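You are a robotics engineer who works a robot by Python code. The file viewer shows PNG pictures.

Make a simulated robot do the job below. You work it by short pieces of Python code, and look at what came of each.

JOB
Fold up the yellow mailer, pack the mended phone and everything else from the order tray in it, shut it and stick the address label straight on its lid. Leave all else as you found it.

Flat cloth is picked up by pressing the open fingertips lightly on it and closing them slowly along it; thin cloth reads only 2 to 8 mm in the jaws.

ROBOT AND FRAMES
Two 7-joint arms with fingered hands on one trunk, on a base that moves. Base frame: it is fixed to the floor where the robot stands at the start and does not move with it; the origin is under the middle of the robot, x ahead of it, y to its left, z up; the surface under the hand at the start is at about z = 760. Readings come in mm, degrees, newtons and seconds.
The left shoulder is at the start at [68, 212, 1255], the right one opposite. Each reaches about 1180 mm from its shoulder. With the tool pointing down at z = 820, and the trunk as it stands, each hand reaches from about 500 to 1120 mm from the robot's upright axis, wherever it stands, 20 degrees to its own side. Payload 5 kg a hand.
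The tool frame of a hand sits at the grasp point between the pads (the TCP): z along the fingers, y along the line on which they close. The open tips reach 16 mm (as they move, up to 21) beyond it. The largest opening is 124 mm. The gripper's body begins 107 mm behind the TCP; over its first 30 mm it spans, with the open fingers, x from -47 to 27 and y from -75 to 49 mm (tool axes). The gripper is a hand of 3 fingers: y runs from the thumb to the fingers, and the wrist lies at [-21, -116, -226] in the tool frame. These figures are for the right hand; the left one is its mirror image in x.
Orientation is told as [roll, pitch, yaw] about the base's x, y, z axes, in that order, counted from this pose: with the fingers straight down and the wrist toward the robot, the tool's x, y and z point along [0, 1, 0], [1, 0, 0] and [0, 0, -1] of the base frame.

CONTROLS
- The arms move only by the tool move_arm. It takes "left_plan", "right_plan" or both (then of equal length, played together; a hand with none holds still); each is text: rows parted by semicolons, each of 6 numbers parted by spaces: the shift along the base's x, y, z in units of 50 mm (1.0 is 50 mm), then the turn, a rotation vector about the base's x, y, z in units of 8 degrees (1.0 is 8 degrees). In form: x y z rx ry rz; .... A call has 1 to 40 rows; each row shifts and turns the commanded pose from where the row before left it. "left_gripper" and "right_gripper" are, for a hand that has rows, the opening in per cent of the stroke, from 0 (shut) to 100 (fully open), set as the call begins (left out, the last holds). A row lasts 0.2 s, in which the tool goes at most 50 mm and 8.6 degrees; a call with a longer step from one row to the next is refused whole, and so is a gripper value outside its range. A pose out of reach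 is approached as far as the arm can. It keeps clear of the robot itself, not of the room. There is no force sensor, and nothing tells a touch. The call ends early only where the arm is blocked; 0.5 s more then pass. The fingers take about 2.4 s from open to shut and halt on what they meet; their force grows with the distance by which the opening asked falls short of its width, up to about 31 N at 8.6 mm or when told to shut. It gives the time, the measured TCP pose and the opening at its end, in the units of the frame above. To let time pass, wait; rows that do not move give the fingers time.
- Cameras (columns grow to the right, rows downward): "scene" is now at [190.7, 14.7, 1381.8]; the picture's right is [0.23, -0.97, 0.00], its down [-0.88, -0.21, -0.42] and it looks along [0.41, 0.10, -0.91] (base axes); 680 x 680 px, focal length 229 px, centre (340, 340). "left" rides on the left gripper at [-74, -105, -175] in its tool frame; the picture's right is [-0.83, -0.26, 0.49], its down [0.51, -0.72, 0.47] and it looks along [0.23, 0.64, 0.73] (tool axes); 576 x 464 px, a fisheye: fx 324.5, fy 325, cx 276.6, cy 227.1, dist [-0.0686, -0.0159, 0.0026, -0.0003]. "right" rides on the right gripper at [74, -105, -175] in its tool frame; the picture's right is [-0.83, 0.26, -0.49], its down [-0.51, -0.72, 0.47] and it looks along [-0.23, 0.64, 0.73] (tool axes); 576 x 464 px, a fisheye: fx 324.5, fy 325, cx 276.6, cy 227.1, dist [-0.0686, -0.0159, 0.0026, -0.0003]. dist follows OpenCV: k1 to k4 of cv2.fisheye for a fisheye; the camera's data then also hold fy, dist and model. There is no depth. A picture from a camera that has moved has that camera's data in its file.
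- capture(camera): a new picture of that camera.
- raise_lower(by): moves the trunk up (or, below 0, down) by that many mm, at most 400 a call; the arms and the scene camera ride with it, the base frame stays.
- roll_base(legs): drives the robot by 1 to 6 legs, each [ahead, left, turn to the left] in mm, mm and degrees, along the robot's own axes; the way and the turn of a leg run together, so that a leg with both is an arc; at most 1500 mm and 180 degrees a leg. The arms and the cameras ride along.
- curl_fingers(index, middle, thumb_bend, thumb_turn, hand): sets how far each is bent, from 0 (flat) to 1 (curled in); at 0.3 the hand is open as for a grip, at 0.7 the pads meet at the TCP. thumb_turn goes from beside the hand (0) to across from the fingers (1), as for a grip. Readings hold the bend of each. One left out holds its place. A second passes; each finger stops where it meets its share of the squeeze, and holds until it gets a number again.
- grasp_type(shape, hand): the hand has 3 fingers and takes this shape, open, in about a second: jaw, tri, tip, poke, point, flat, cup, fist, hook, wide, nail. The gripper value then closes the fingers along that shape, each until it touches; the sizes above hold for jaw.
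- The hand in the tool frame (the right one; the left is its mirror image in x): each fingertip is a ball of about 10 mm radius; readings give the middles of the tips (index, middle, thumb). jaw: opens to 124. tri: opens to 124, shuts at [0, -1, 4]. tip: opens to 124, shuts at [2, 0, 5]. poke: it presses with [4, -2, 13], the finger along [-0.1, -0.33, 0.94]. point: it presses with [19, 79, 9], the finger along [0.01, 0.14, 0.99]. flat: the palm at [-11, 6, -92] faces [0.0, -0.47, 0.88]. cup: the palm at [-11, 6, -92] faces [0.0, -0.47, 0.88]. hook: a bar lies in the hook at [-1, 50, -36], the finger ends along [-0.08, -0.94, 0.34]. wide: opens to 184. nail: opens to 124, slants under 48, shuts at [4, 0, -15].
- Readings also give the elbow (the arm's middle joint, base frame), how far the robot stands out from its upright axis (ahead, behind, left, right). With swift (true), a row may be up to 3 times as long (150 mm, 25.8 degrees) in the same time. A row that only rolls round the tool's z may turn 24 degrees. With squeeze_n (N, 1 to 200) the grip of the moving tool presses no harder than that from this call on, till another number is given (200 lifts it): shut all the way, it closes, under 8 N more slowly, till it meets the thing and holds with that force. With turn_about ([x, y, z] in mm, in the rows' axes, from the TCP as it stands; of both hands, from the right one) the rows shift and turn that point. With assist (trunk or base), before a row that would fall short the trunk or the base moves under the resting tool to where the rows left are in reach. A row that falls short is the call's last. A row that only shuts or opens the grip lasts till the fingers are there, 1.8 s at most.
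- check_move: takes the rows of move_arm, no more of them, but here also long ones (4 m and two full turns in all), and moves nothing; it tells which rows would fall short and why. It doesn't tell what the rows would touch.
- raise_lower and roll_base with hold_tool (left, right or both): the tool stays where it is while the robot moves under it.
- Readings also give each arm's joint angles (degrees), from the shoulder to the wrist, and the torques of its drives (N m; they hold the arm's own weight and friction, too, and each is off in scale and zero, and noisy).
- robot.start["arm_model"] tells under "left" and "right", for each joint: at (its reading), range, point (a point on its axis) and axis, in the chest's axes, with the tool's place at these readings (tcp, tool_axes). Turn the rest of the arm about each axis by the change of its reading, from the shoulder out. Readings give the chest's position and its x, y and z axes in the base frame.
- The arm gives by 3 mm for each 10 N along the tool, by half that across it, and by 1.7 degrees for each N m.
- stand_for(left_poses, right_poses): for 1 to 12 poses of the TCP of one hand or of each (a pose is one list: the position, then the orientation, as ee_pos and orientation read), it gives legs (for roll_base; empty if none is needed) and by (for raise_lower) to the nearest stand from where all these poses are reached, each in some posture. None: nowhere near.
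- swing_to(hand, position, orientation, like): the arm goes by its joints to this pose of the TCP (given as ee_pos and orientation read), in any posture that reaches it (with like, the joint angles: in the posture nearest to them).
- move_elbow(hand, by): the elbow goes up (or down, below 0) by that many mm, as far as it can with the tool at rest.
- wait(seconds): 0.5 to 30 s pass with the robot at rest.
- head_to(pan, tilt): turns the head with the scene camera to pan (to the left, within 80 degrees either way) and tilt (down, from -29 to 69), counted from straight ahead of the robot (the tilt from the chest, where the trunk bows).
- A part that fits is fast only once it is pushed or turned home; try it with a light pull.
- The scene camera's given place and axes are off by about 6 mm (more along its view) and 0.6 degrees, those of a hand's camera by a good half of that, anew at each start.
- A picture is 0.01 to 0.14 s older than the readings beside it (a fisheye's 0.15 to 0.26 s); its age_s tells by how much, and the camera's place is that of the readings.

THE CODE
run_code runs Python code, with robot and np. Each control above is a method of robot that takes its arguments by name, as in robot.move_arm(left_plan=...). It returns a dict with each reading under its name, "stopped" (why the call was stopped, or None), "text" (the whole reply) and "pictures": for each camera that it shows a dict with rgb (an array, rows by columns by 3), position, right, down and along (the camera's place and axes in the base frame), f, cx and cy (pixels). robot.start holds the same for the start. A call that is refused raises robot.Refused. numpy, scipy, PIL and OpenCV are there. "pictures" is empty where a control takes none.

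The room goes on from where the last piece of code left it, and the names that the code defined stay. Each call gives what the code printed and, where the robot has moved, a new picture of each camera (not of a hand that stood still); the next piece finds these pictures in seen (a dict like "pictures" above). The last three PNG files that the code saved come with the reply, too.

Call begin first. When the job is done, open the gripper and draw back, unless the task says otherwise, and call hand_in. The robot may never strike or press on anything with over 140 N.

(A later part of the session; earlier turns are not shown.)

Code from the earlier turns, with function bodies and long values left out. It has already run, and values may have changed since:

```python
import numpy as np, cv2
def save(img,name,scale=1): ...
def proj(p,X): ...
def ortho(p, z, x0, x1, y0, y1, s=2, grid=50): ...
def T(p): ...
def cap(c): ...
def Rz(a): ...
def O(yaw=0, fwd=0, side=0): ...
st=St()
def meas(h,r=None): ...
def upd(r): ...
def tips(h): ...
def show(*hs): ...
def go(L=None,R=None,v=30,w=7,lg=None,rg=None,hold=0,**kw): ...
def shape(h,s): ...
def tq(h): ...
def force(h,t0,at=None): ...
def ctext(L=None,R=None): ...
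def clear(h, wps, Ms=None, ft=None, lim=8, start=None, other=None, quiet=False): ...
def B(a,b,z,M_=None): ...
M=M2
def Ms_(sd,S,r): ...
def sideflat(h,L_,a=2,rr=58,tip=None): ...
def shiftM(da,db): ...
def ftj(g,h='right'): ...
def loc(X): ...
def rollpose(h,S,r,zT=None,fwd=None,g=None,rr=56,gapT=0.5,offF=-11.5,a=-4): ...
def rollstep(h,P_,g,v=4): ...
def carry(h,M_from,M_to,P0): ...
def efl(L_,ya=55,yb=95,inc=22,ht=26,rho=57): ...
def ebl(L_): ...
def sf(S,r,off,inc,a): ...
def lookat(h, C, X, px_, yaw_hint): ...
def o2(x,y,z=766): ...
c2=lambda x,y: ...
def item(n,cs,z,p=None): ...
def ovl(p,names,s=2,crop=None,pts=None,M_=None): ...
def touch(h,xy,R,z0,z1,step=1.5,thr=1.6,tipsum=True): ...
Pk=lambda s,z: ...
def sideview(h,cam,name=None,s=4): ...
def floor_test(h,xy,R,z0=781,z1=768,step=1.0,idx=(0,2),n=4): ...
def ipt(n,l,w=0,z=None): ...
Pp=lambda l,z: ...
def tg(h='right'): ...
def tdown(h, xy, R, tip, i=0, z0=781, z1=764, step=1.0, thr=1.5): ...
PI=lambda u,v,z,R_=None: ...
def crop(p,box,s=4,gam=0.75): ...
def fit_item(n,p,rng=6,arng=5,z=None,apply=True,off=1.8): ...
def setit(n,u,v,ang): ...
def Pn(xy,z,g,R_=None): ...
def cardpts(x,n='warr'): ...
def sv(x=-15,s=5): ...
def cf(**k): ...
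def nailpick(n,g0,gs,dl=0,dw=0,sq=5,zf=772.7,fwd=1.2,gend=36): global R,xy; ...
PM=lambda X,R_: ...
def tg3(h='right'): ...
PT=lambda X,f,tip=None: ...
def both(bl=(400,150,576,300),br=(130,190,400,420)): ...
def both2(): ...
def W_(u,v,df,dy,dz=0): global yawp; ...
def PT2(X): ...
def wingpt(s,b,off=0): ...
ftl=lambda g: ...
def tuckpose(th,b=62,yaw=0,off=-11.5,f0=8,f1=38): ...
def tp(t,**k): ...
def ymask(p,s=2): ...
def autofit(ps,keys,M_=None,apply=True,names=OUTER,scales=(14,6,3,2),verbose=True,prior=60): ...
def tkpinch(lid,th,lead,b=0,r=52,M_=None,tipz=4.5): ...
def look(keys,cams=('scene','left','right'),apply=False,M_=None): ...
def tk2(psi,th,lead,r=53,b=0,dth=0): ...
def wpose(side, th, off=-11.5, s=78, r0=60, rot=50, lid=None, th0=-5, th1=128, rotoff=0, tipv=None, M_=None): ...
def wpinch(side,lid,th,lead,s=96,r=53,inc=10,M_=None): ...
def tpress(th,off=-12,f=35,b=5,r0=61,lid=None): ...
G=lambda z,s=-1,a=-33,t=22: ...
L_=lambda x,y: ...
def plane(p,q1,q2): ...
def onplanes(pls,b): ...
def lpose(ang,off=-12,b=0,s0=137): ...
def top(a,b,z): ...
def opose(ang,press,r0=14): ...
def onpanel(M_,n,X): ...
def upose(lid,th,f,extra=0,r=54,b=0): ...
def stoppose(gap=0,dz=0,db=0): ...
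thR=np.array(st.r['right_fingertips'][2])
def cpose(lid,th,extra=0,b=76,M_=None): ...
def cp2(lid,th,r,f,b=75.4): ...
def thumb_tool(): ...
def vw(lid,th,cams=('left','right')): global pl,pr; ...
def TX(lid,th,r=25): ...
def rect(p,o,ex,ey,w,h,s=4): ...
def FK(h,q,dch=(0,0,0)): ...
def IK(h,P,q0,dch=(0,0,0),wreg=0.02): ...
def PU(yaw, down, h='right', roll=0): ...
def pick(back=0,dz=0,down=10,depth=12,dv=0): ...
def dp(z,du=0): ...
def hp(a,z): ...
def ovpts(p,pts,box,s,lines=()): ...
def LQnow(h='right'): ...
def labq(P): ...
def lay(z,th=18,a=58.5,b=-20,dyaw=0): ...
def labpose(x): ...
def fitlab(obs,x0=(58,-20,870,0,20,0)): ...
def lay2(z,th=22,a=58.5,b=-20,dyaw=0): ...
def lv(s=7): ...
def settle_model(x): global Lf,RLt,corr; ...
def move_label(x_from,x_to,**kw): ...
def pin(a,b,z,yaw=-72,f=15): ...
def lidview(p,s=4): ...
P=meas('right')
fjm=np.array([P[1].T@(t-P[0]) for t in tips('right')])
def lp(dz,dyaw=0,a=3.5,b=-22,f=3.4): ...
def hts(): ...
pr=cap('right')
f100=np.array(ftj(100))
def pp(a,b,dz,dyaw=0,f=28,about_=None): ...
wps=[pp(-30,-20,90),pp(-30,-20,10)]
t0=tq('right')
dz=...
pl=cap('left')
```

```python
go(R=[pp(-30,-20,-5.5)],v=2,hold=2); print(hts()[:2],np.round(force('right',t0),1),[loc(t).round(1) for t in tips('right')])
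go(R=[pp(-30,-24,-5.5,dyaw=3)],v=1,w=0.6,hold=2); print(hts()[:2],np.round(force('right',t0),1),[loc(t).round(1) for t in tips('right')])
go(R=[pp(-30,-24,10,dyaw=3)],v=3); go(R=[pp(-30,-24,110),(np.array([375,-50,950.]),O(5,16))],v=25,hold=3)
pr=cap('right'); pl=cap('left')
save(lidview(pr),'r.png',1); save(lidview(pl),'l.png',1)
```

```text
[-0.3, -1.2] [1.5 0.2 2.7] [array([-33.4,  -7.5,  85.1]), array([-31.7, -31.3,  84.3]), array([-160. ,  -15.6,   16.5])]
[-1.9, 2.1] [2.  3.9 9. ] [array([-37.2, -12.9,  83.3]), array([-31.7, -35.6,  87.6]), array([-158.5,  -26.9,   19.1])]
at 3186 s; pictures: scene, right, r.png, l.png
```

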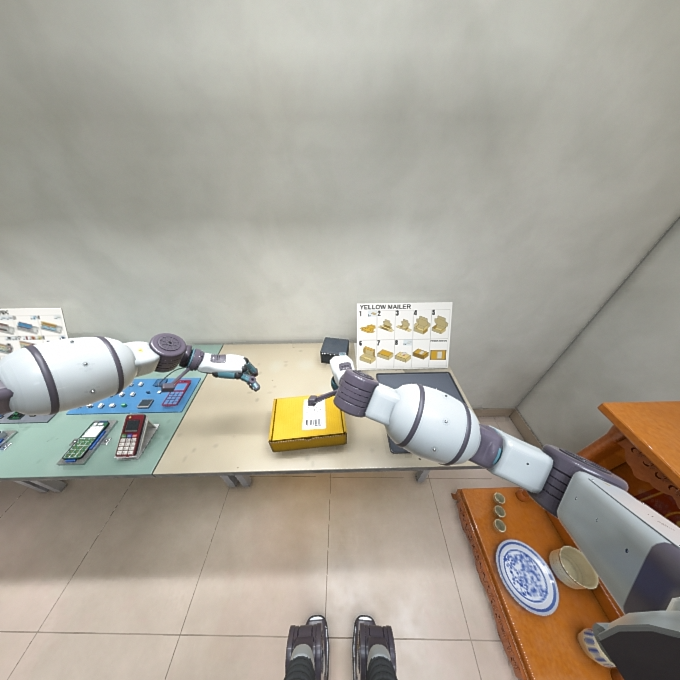

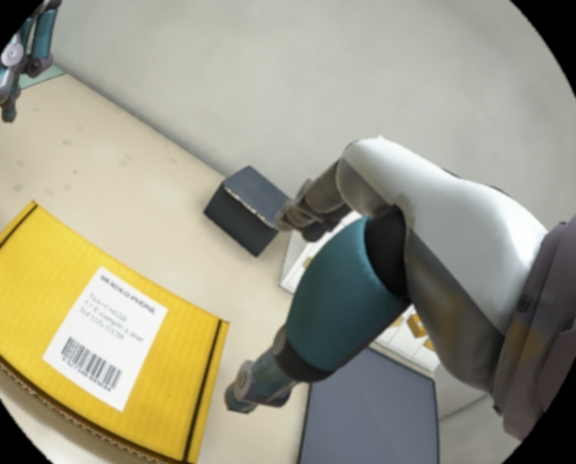

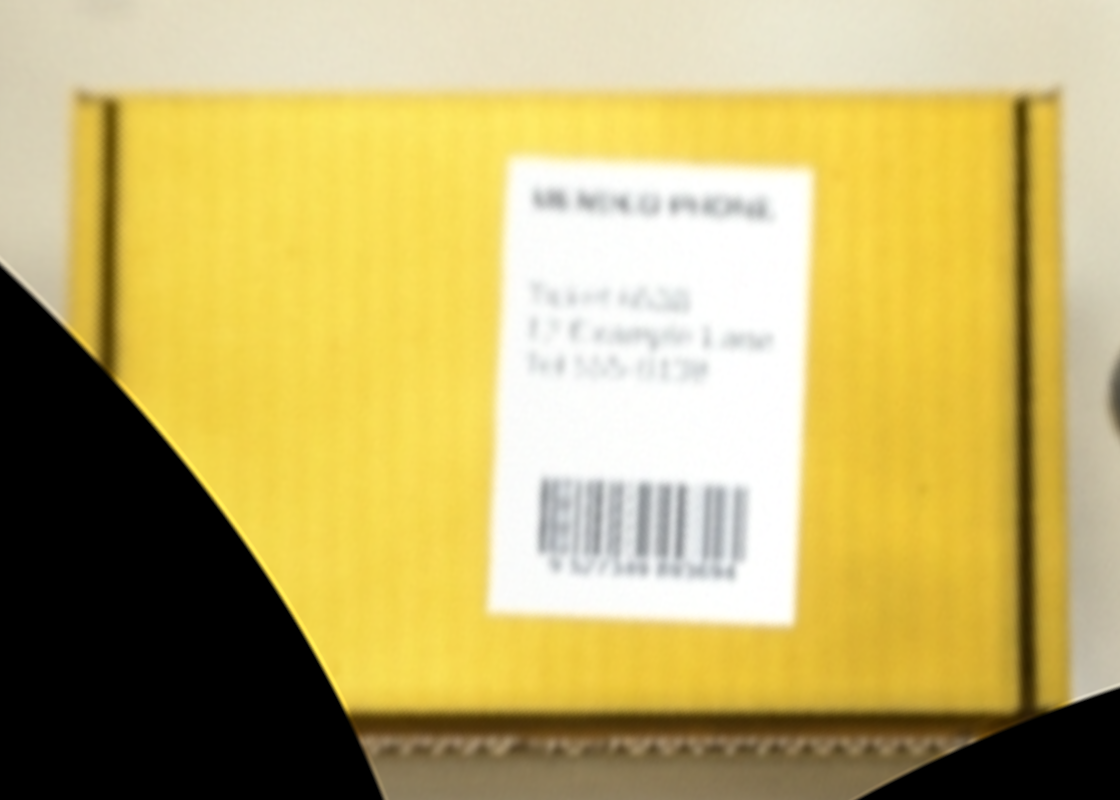

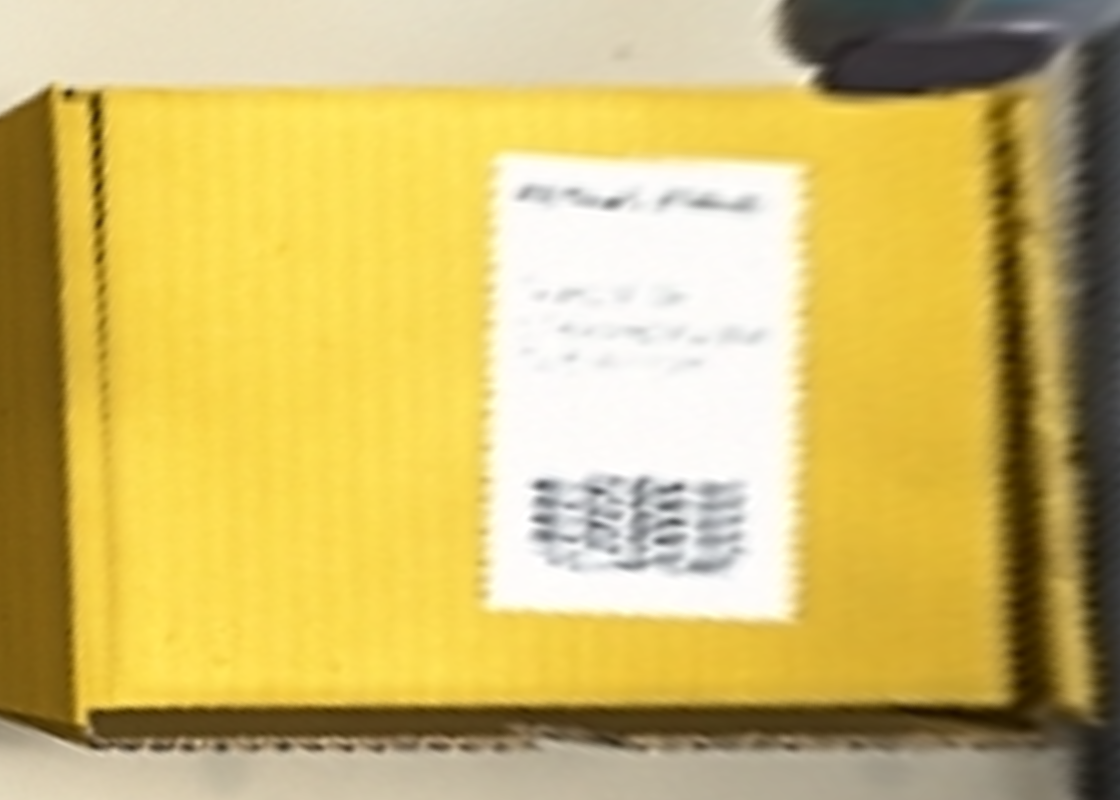

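```python
go(R=[lp(70,-2.6)],v=25,rg=58,hold=6)
for b in (-22,-3,-41):
    go(R=[lp(12,-2.6,b=b)],v=15,hold=1); t0=tq('right')
    go(R=[lp(3,-2.6,b=b),lp(-4.5,-2.6,b=b)],v=2.5,hold=5); print(b,hts(),np.round(force('right',t0),1),[loc(t)[:2].round() .tolist() for t in tips('right')])
    go(R=[lp(12,-2.6,b=b)],v=4)
go(R=[lp(16,-2.6)],v=10,rg=18,hold=6)
P=meas('right'); fjm=np.array([P[1].T@(t-P[0]) for t in tips('right')])
for b in (-22,-3,-41):
    go(R=[lp(12,-2.6,b=b)],v=15,hold=1); t0=tq('right')
    go(R=[lp(3,-2.6,b=b),lp(-4.5,-2.6,b=b)],v=2.5,hold=5); print(b,hts(),np.round(force('right',t0),1),[loc(t)[:2].round() .tolist() for t in tips('right')])
    go(R=[lp(12,-2.6,b=b)],v=4)
go(R=[lp(90,0),(np.array([375,-50,950.]),O(5,16))],v=25,hold=3)
pr=cap('right'); pl=cap('left')
save(lidview(pr),'r.png',1); save(crop(pl,(290,100,490,340),5),'l.png',1)
```

```text
-22 [2.9, 2.2, 2.2] [-0.8 -0.7 11.8] [[51.0, -13.0], [50.0, -38.0], [-42.0, -18.0]]
-3 [2.3, 1.6, 1.2] [ 0.5 -0.1  7.5] [[52.0, 4.0], [51.0, -22.0], [-42.0, -2.0]]
-41 [2.2, 1.5, 1.1] [-0.5  0.3  7.1] [[50.0, -32.0], [49.0, -57.0], [-43.0, -38.0]]
-22 [1.8, 2.7, 3.1] [-1.2 -1.7 13.3] [[24.0, -11.0], [23.0, -34.0], [-19.0, -17.0]]
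-3 [2.0, 2.9, 2.9] [-2.9  1.7 11.5] [[23.0, 6.0], [22.0, -17.0], [-19.0, 1.0]]
-41 [3.3, 4.3, 2.9] [-1.1 -2.  11.6] [[23.0, -32.0], [22.0, -54.0], [-19.0, -37.0]]
at 3229 s; pictures: scene, right, r.png, l.png
```

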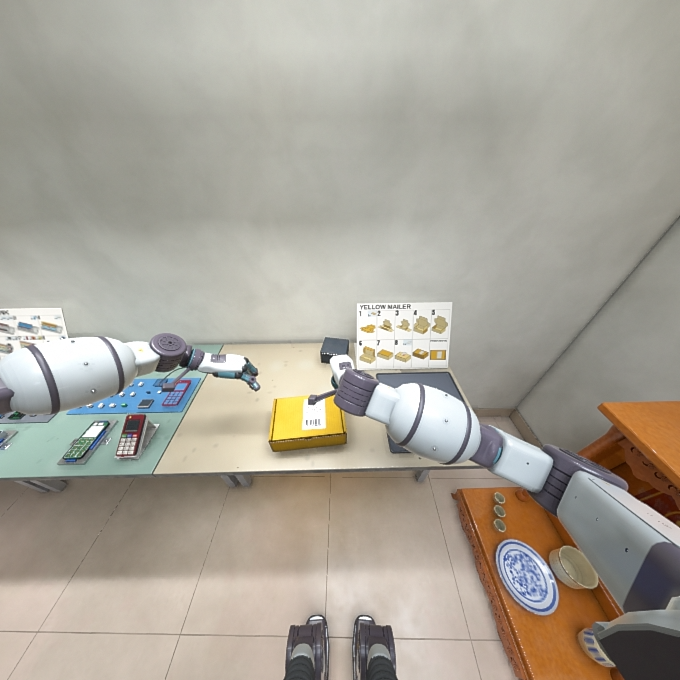

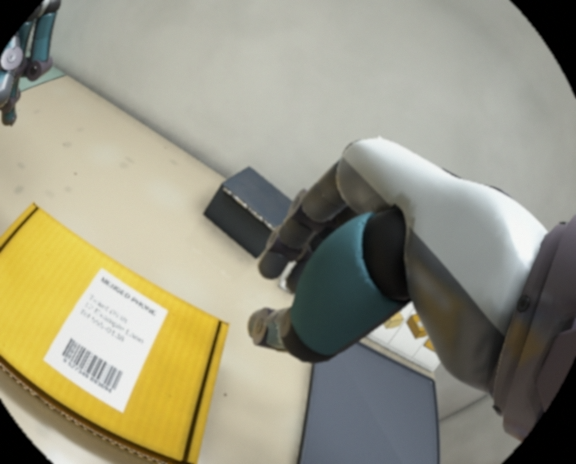

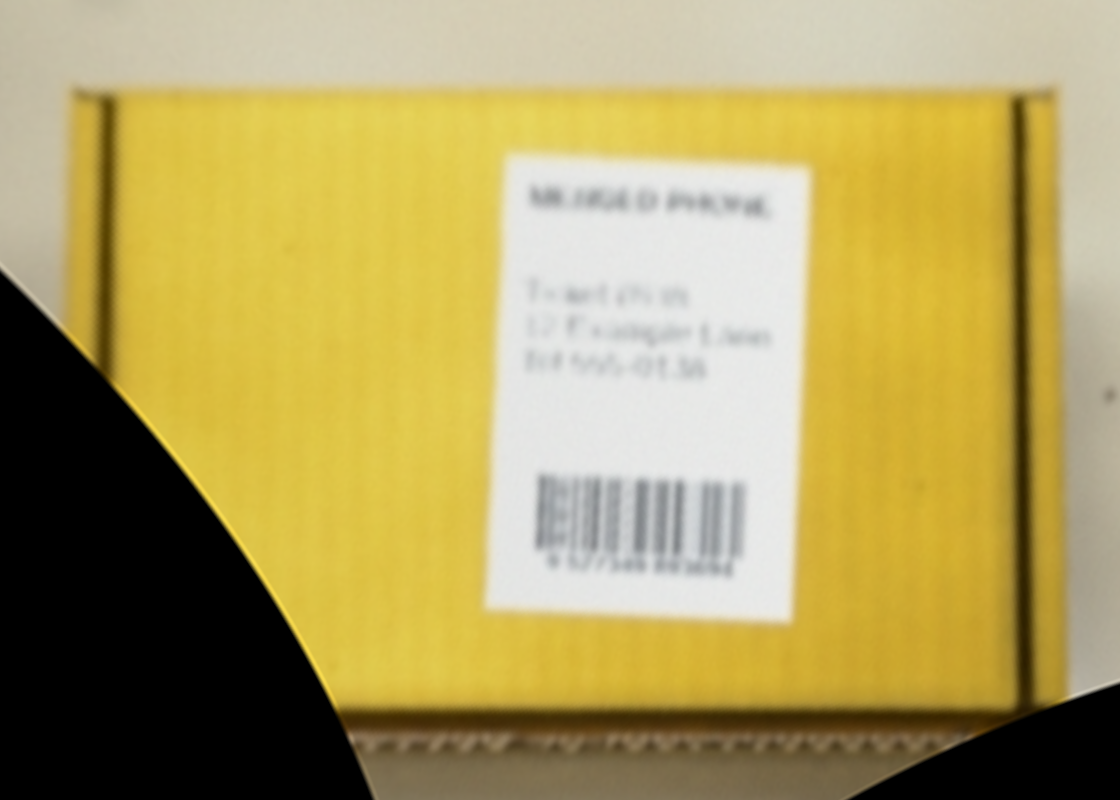

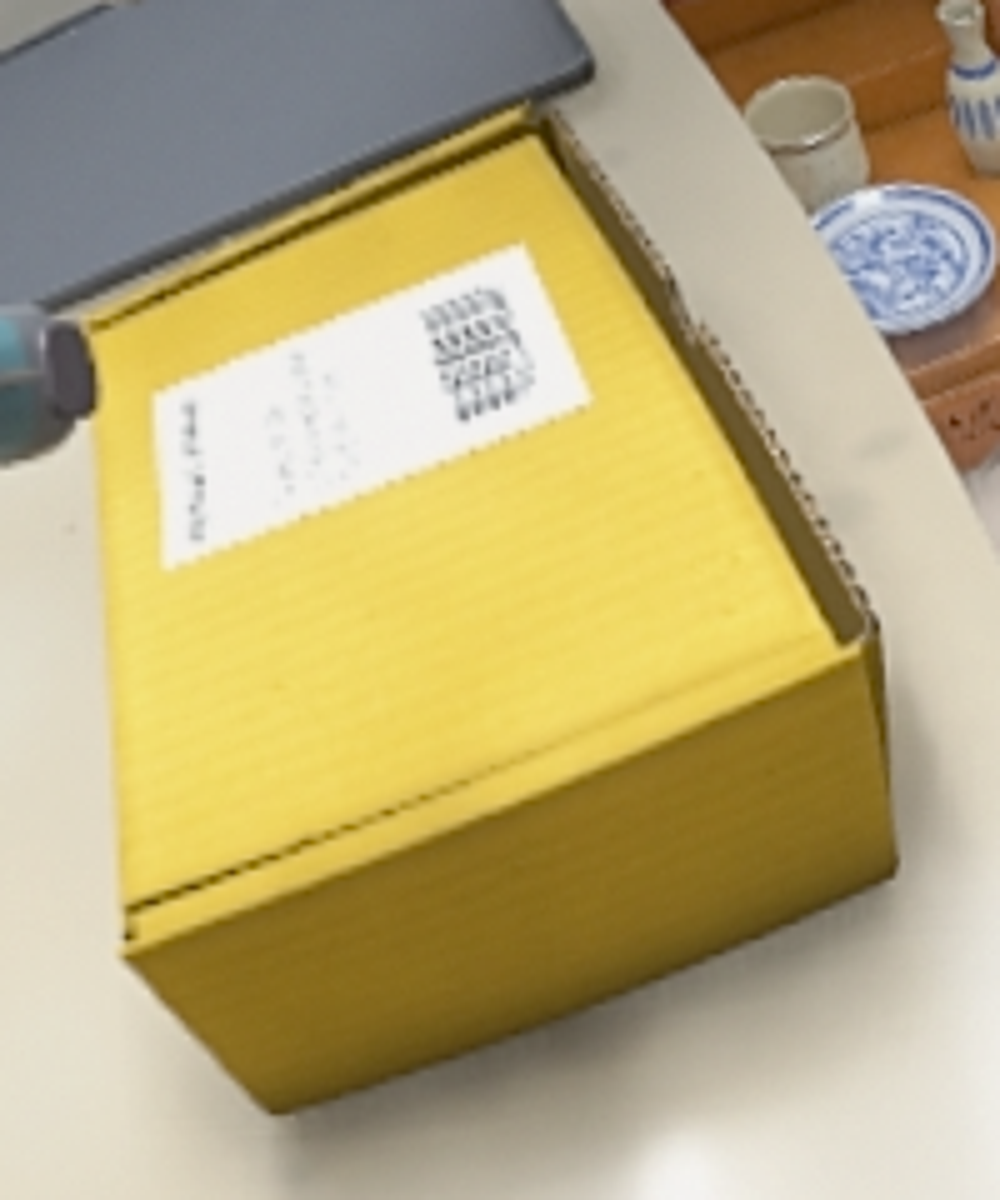

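```python
go(R=[(np.array([380,-220,980.]),O(0,20))],v=25,rg=100)
shape('left','jaw')
P,ang=lookat('left',B(-60,400,900),B(-70,120,810),(400,240),-70)
print(P[0].round(),ang); d=clear('left',[P],ft=ftl(100),lim=40); print(ctext(L=[P]))
```

```text
[331. 271. 839.] [-74.3  43.4  -7.1]
left near: {'table/tip2': (17, 0), 'table/th': (32, 0), 'nbr/wrist': (25, 0)}
every row is in reach
None
at 3232 s; pictures: scene, right, left
```

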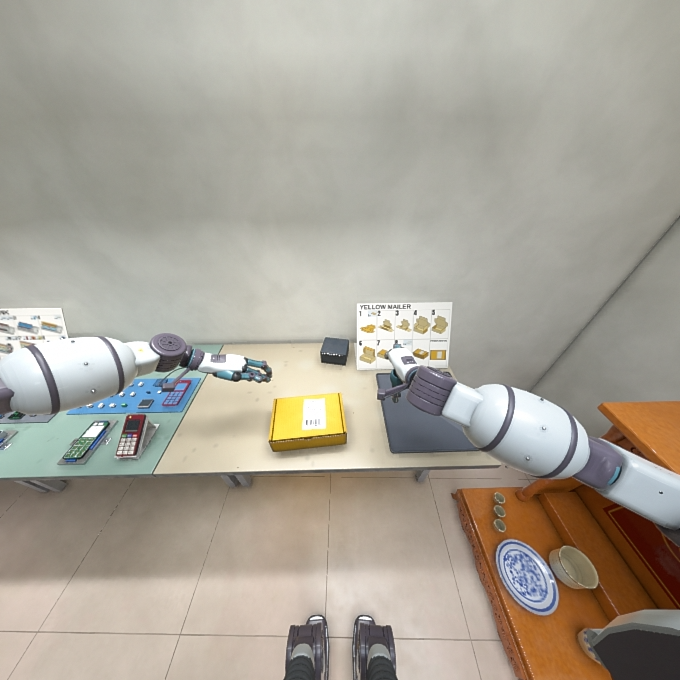

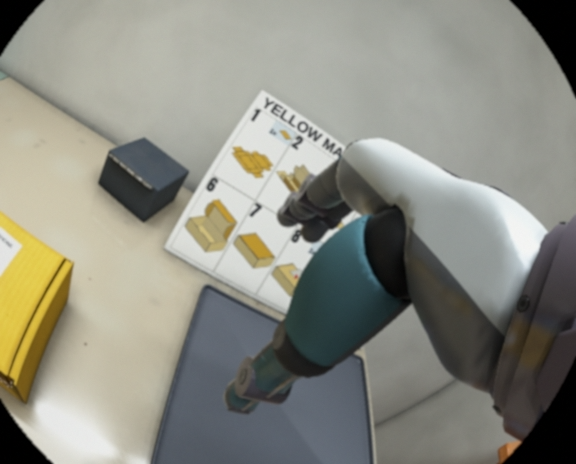

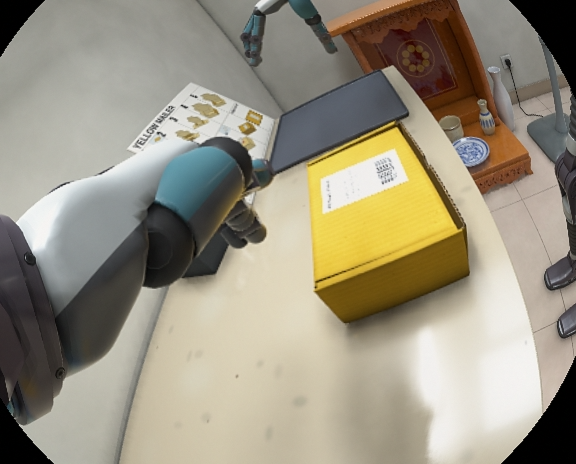

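```python
go(L=[st.cmd['left']],lg=60,hold=8); show('left')
P,ang=lookat('left',B(-75,345,965),B(-70,120,810),(400,260),-65)
print(P[0].round(),ang); d=clear('left',[P],ft=ftl(60),lim=45); print(ctext(L=[P]))
if min([v[0] for v in d.values()]+[99])>25:
    go(L=[P],v=15,hold=3); show('left')
pa=cap('left'); upd(robot.wait(seconds=30)); pb=cap('left')
c=proj(pa,B(-70,120,810)); x0,y0=int(c[0])-90,int(c[1])-110
save(np.hstack([np.array(crop(pa,(x0,y0,x0+150,y0+190),4)),np.array(crop(pb,(x0,y0,x0+150,y0+190),4))]),'w.png',1)
o=B(100,124,860); ex=Rz(M['yaw'])@[-1,0,0]
save(rect(pb,o,ex,[0,0,-1],200,110,5),'side.png',1)
```

```text
left pos [376.7 252.8 932.2] err [ 2.8  0.4 -4.7] rerr [ 0.  -0.1 -0.1] gap 28.3 tips [[390.2, 212.2, 939.8], [407.1, 212.4, 940.0], [362.7, 203.6, 991.9]] q [81.0, 67.8, -99.1, 94.8, -40.5, 38.5, 98.3] elb [ -21.1  587.1 1307.7]
[325. 241. 856.] [-69.4  29.3  -8.6]
left near: {'SL/tip0': (27, 0), 'PL/tip0': (27, 0), 'SL/tip1': (26, 0), 'PL/tip1': (26, 0), 'lid/tip0': (36, 0), 'eBL/tip0': (34, 0), 'IL/tip0': (30, 0), 'wL/tip0': (36, 0), 'lid/tip1': (35, 0), 'eBL/tip1': (31, 0), 'IL/tip1': (30, 0), 'wL/tip1': (35, 0), 'SL/f0': (45, 0), 'PL/f0': (45, 0), 'SL/f1': (44, 0), 'PL/f1': (44, 0), 'B/tip1': (44, 0)}
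every row is in reach
None
left pos [329.9 240.5 851.6] err [ 4.7 -1.  -4.4] rerr [ 0.3 -0.2  0.1] gap 28.4 tips [[343.7, 202.4, 869.2], [360.5, 203.3, 868.7], [318.6, 209.7, 923.0]] q [61.1, 65.6, -88.9, 86.5, -16.5, 45.7, 73.7] elb [ -39.9  580.1 1238.1]
at 3275 s; pictures: scene, left, w.png, side.png
```

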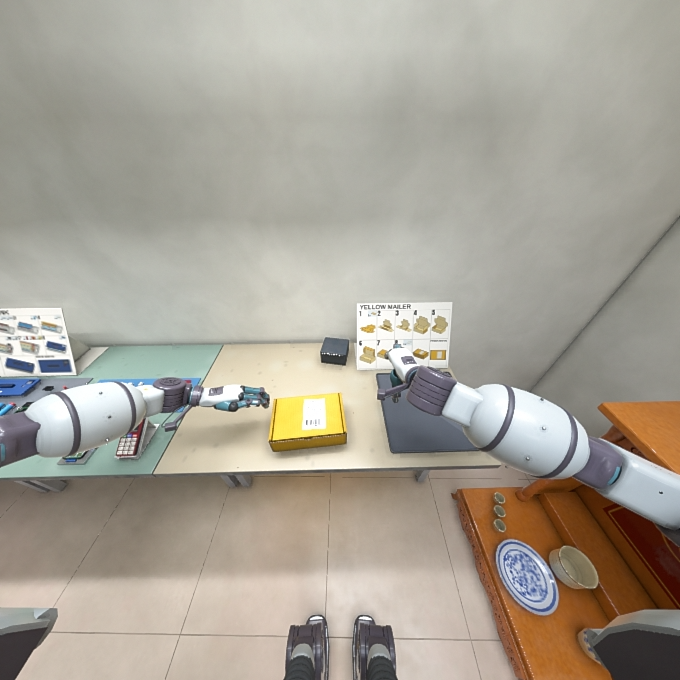

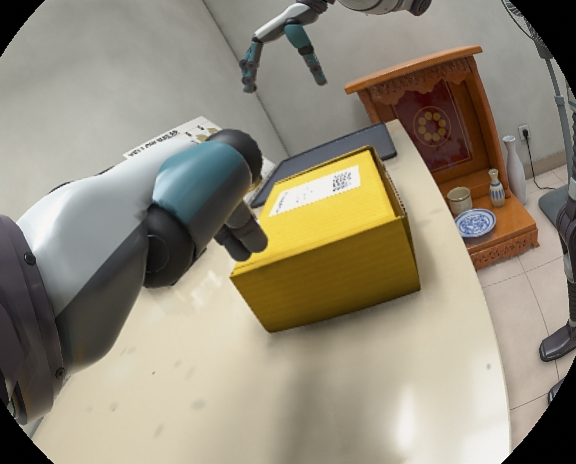

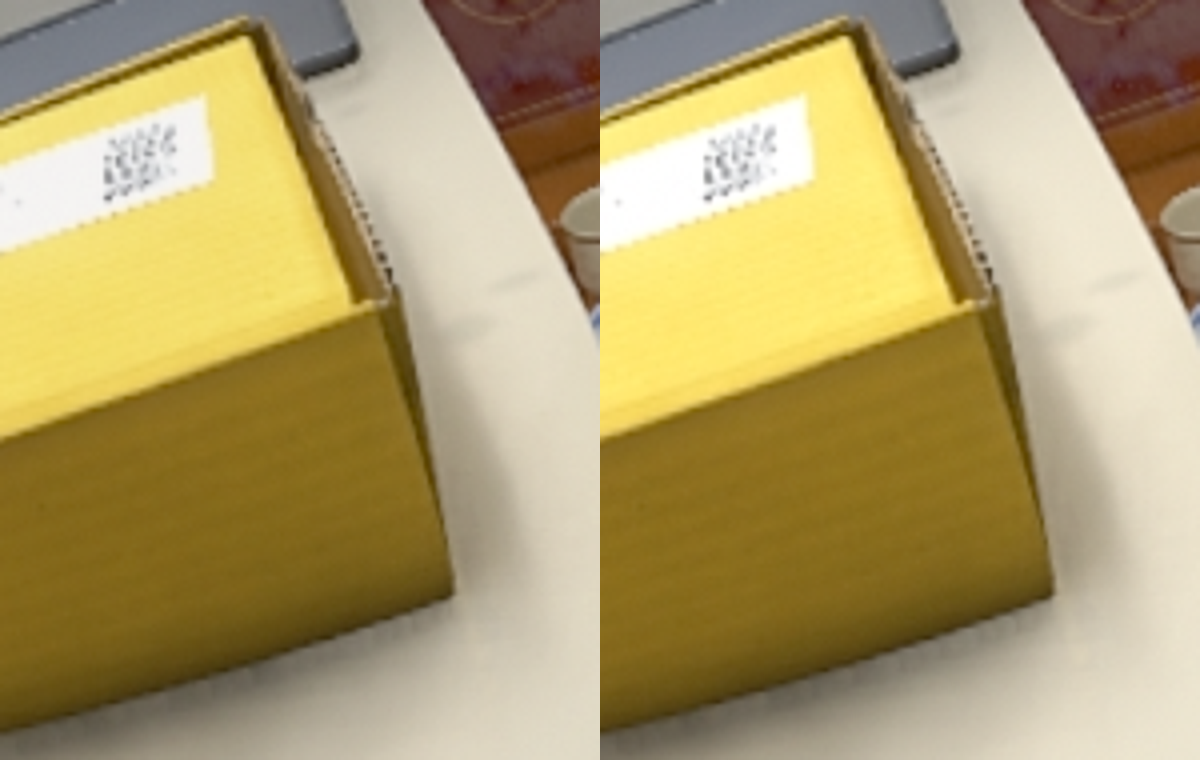

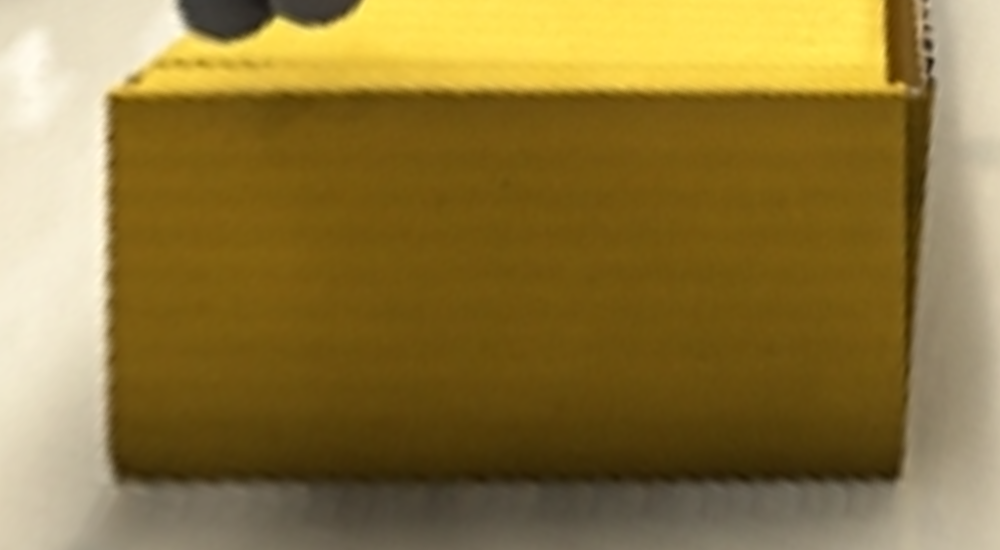

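```python
go(L=[(np.array([400,290,960.]),O(-55,15,-10))],v=20)
shape('left','flat'); upd(robot.wait(seconds=1)); print(st.r['left_bend'],st.r['left_fingertips'])
shape('left','jaw'); upd(robot.wait(seconds=1)); print(st.r['left_bend'],st.r['left_fingertips'])
go(L=[st.cmd['left']],lg=45,hold=8,squeeze_n=200); print(st.r['left_bend'],st.r['left_fingertips'],st.r['left_finger_gap'])
M['F']=85.5
wl=[(B(35,230,880),O(-50,10,-25)),stoppose(15,15,55),stoppose(12,-4,8),stoppose(3,-2,0)]
print(ctext(L=wl)); clear('left',wl,ft=ftl(45),lim=15)
R45=O(M['yaw'],45)
def fw(a,z=826,b=80): return (B(a,b,z)-R45@thR,R45)
wr=[fw(-130,930,40),fw(-110,826)]
print(ctext(R=wr+[fw(-86)])); clear('right',wr,ft=ftj(100),lim=15)
```

```text
[0.0, 0.0, 0.7, 0.0] [[-16.4, 118.4, -30.1], [15.4, 130.7, -23.5], [-51.0, 69.0, -57.6]]
[0.31, 0.3, 0.34, 0.97] [[-9.2, 70.7, 2.4], [16.7, 72.1, 5.3], [0.5, -73.1, 2.6]]
[0.52, 0.52, 0.51, 1.0] [[-7.9, 38.1, 5.2], [15.6, 37.7, 5.3], [-0.4, -39.1, 2.9]] 57.1
every row is in reach
None
left near: {'B/tip0': (5, 3), 'eBL/tip2': (4, 3), 'SL/tip2': (2, 3), 'IL/tip2': (8, 3), 'B/tip1': (14, 3), 'SL/th': (13, 3), 'wL/tip2': (14, 3)}
every row is in reach
None
right near: {'F/tip2': (14, 1)}
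at 3286 s; pictures: scene, left
```

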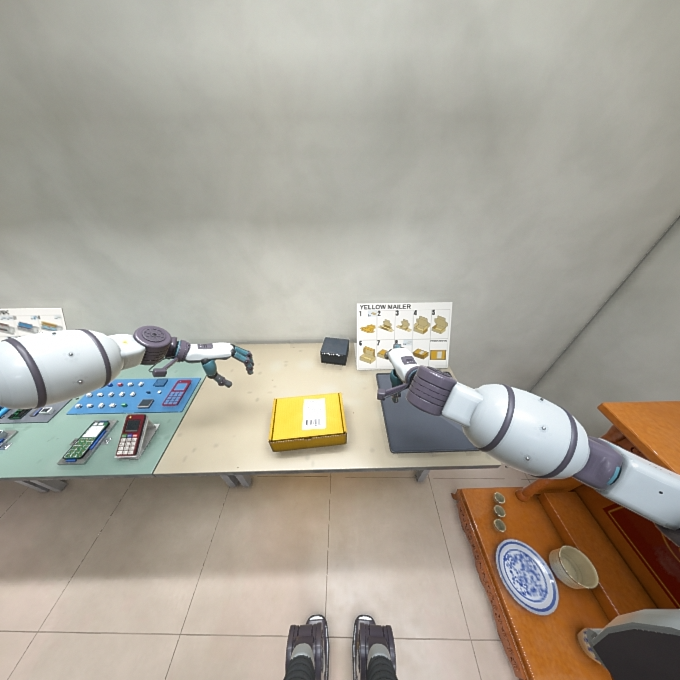

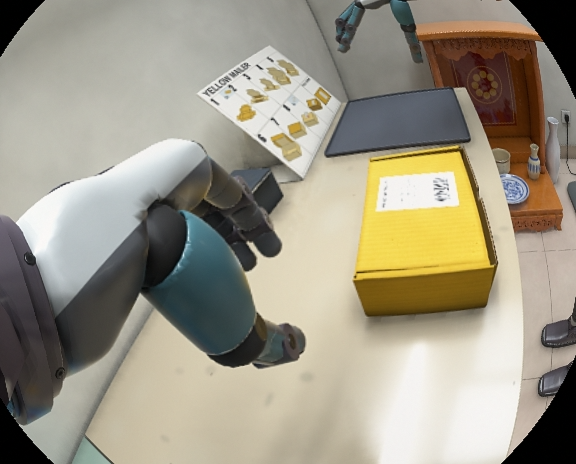

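```python
wl[-1]=stoppose(-1,-1,3)
go(L=wl[:2],v=20); go(L=wl[2:],v=6,hold=2); print([loc(t).round(1) for t in tips('left')])
go(R=[(np.array([300,-60,980.]),O(5,35))]+wr[:1],v=25); go(R=wr[1:],v=15,hold=2); print(loc(tips('right')[2]).round(1)); t0=tq('right')
def sidev(n):
    p=cap('left'); o=B(100,124,860); save(rect(p,o,Rz(M['yaw'])@[-1,0,0],[0,0,-1],200,110,5),n,1); return p
sidev('s0.png')
for a in (-95,-89,-84):
    go(R=[fw(a)],v=2.5,hold=2); print(a,loc(tips('right')[2]).round(1),thumb_tool(),np.round(force('right',t0),1),loc(tips('left')[0]).round(1))
pl=sidev('s1.png')
```

```text
[array([92.4, 88.1, 42.3]), array([100.7, 100.7,  24.3]), array([ 33.1, 138. ,  38.2])]
[-111.2   81.1   64.6]
-95 [-95.1  79.9  65.9] [  0.1 -73.2   2. ] [-2.3 -1.1  0.4] [92.5 88.5 41.1]
-89 [-85.9  80.   68.4] [ -0.6 -69.2   2. ] [-3.  -0.1 -1.4] [92.9 88.  42.3]
-84 [-82.2  82.6  68.6] [  1.2 -69.    2.8] [-10.1  -1.2   0.2] [94.4 87.5 41.6]
at 3305 s; pictures: scene, right, left, s0.png, s1.png
```

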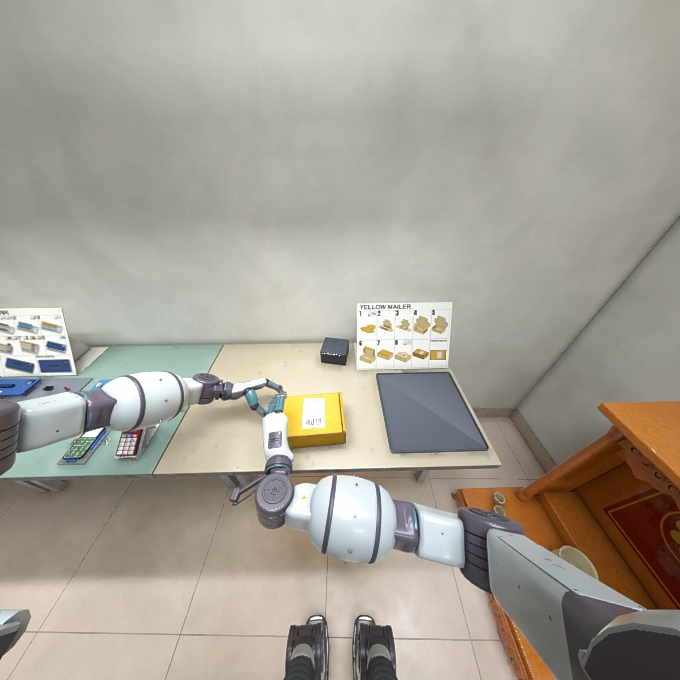

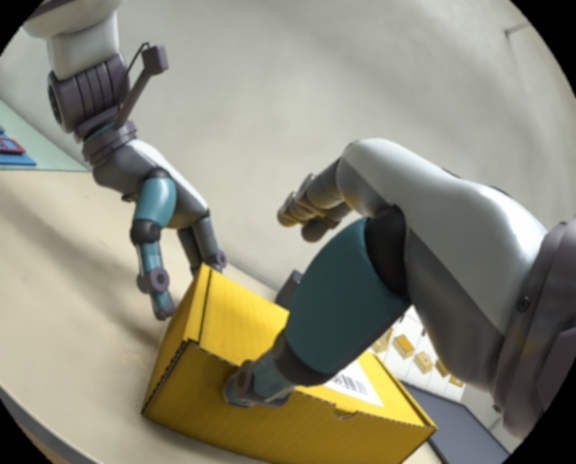

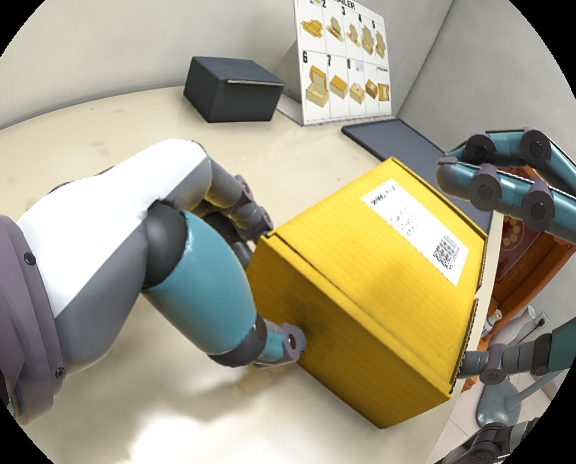

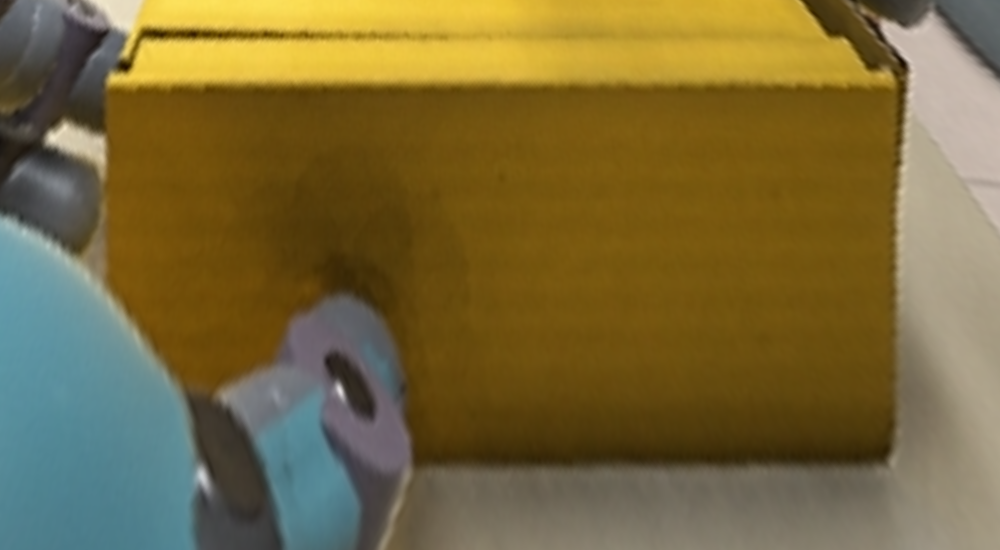

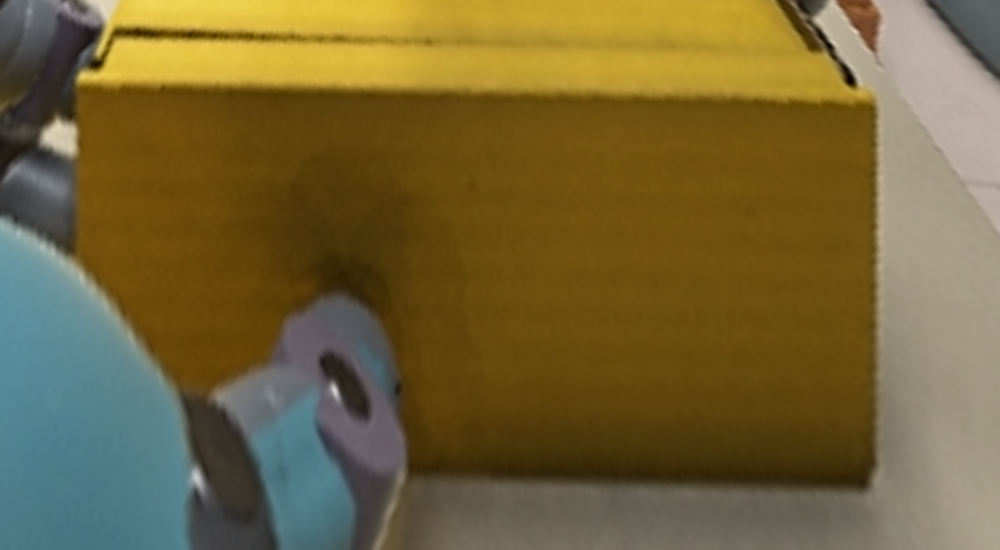

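```python
go(R=[fw(-110)],v=3); go(R=[fw(-130,930,40),(np.array([300,-60,980.]),O(5,35)),(np.array([360,-230,990.]),O(0,20))],v=25)
go(L=[stoppose(14,-2,12)],v=5); go(L=[stoppose(17,15,60),(B(35,240,890),O(-50,10,-25))],v=15)
ps,M2=look(['u','v','yaw'],cams=('scene','left')); M.update(u=M2['u'],v=M2['v'],yaw=M2['yaw'])
P,ang=lookat('left',B(-75,355,970),B(-70,120,810),(400,260),-65)
d=clear('left',[P],ft=ftl(45),lim=30)
if min([v[0] for v in d.values()]+[99])>15: go(L=[P],v=15,hold=3)
upd(robot.wait(seconds=10)); pb=sidev('s1.png')
save(crop(pb,(220,130,450,350),5),'w.png',1)
```

```text
{'u': 329.5, 'v': 59.7, 'yaw': 6.5} inl 0.75 med 1.42
left near: {}
at 3330 s; pictures: scene, right, left, s1.png, w.png
```

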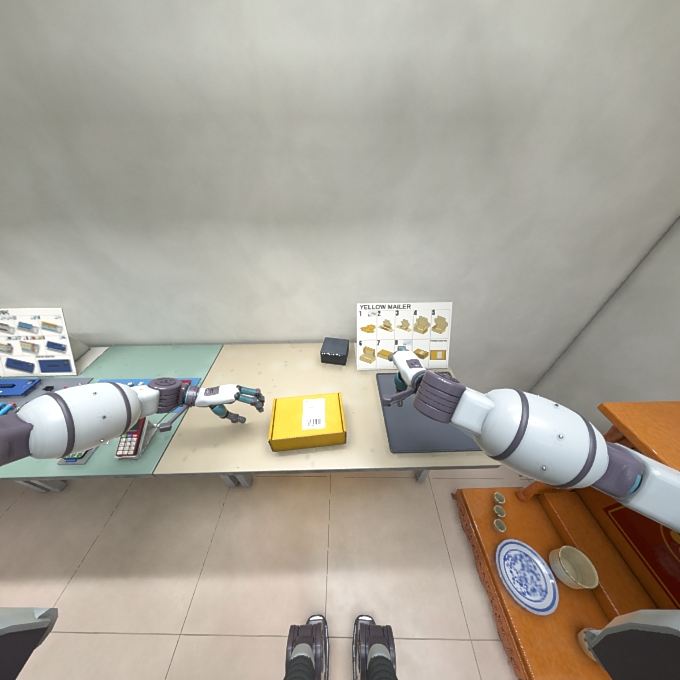

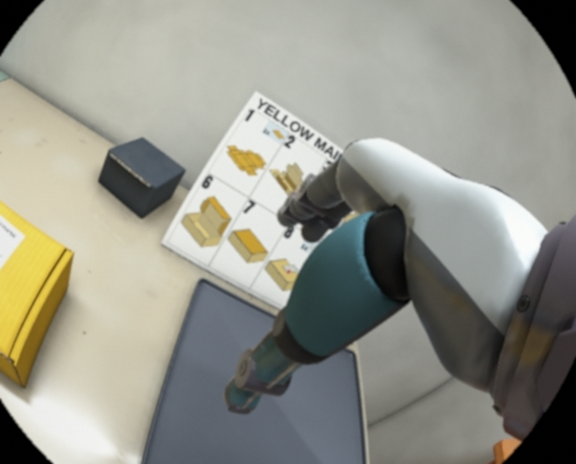

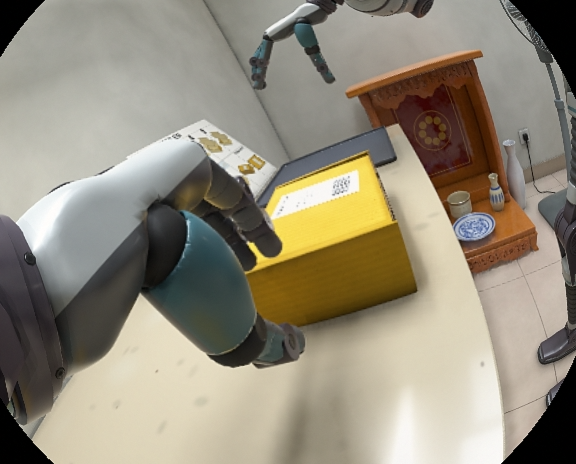

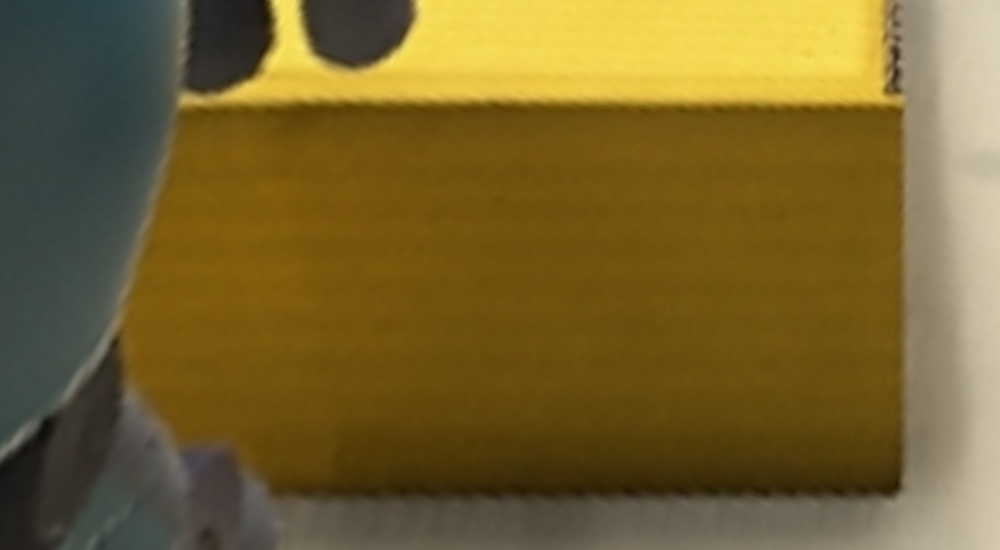

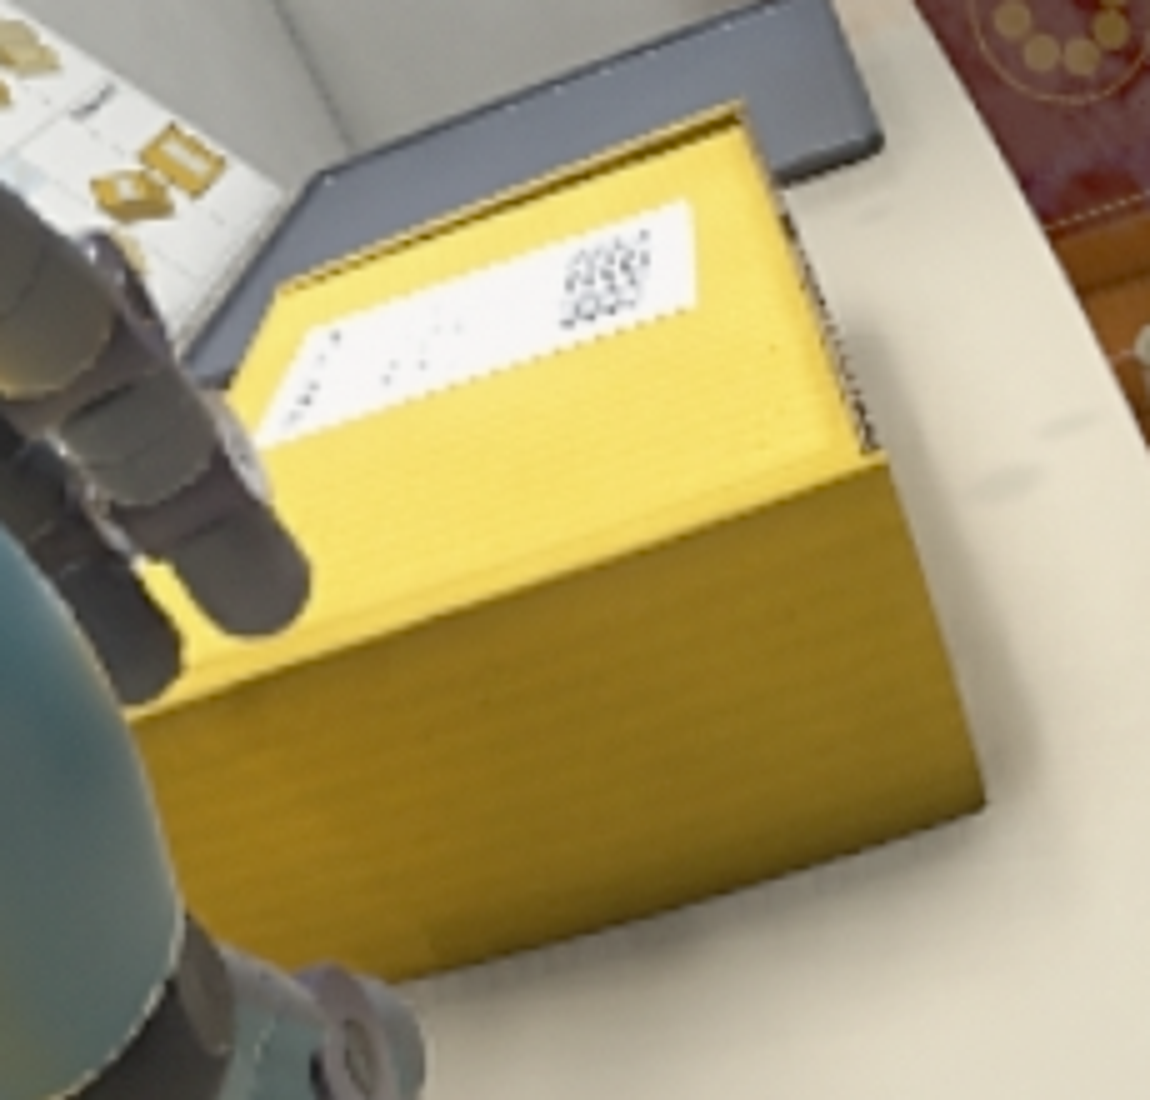

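```python
go(L=[(B(20,260,930),O(-60,20,-8)),(np.array([300,340,1040.]),O(-30,10))],v=20,lg=100)
go(R=[(np.array([290,-260,1040.]),O(10,10))],v=20,rg=100,hold=4)
upd(robot.wait(seconds=15)); show()
psn=cap('scene')
p0=T(robot.start['pictures']['scene'])
a=np.array(ortho(p0,765,150,820,-620,820,0.8,grid=100)); b=np.array(ortho(psn,765,150,820,-620,820,0.8,grid=100))
save(np.vstack([a,b]),'cmp.png',1)
save(crop(psn,(255,380,365,465),9),'s.png',1)
```

```text
left pos [ 301.7  339.5 1036.7] err [ 1.7 -0.5 -3.3] rerr [-0.2 -0.1  0.1] gap 117.4 tips [[358.1, 296.6, 1045.2], [371.7, 317.9, 1044.7], [240.5, 375.1, 1021.7]] q [10.4, 30.3, 22.3, 122.3, -121.7, 88.1, 157.6] elb [-171.2  412.3  971.9]
right pos [ 289.5 -258.  1042.2] err [-0.5  2.   2.2] rerr [ 0.1 -0.6  0.4] gap 118.3 tips [[356.9, -236.2, 1051.6], [362.3, -261.2, 1049.9], [220.5, -270.8, 1027.0]] q [44.6, 66.3, -52.4, 139.0, 27.7, -68.6, 60.0] elb [ -78.8 -689.8 1213.5]
at 3353 s; pictures: scene, right, left, cmp.png, s.png
```

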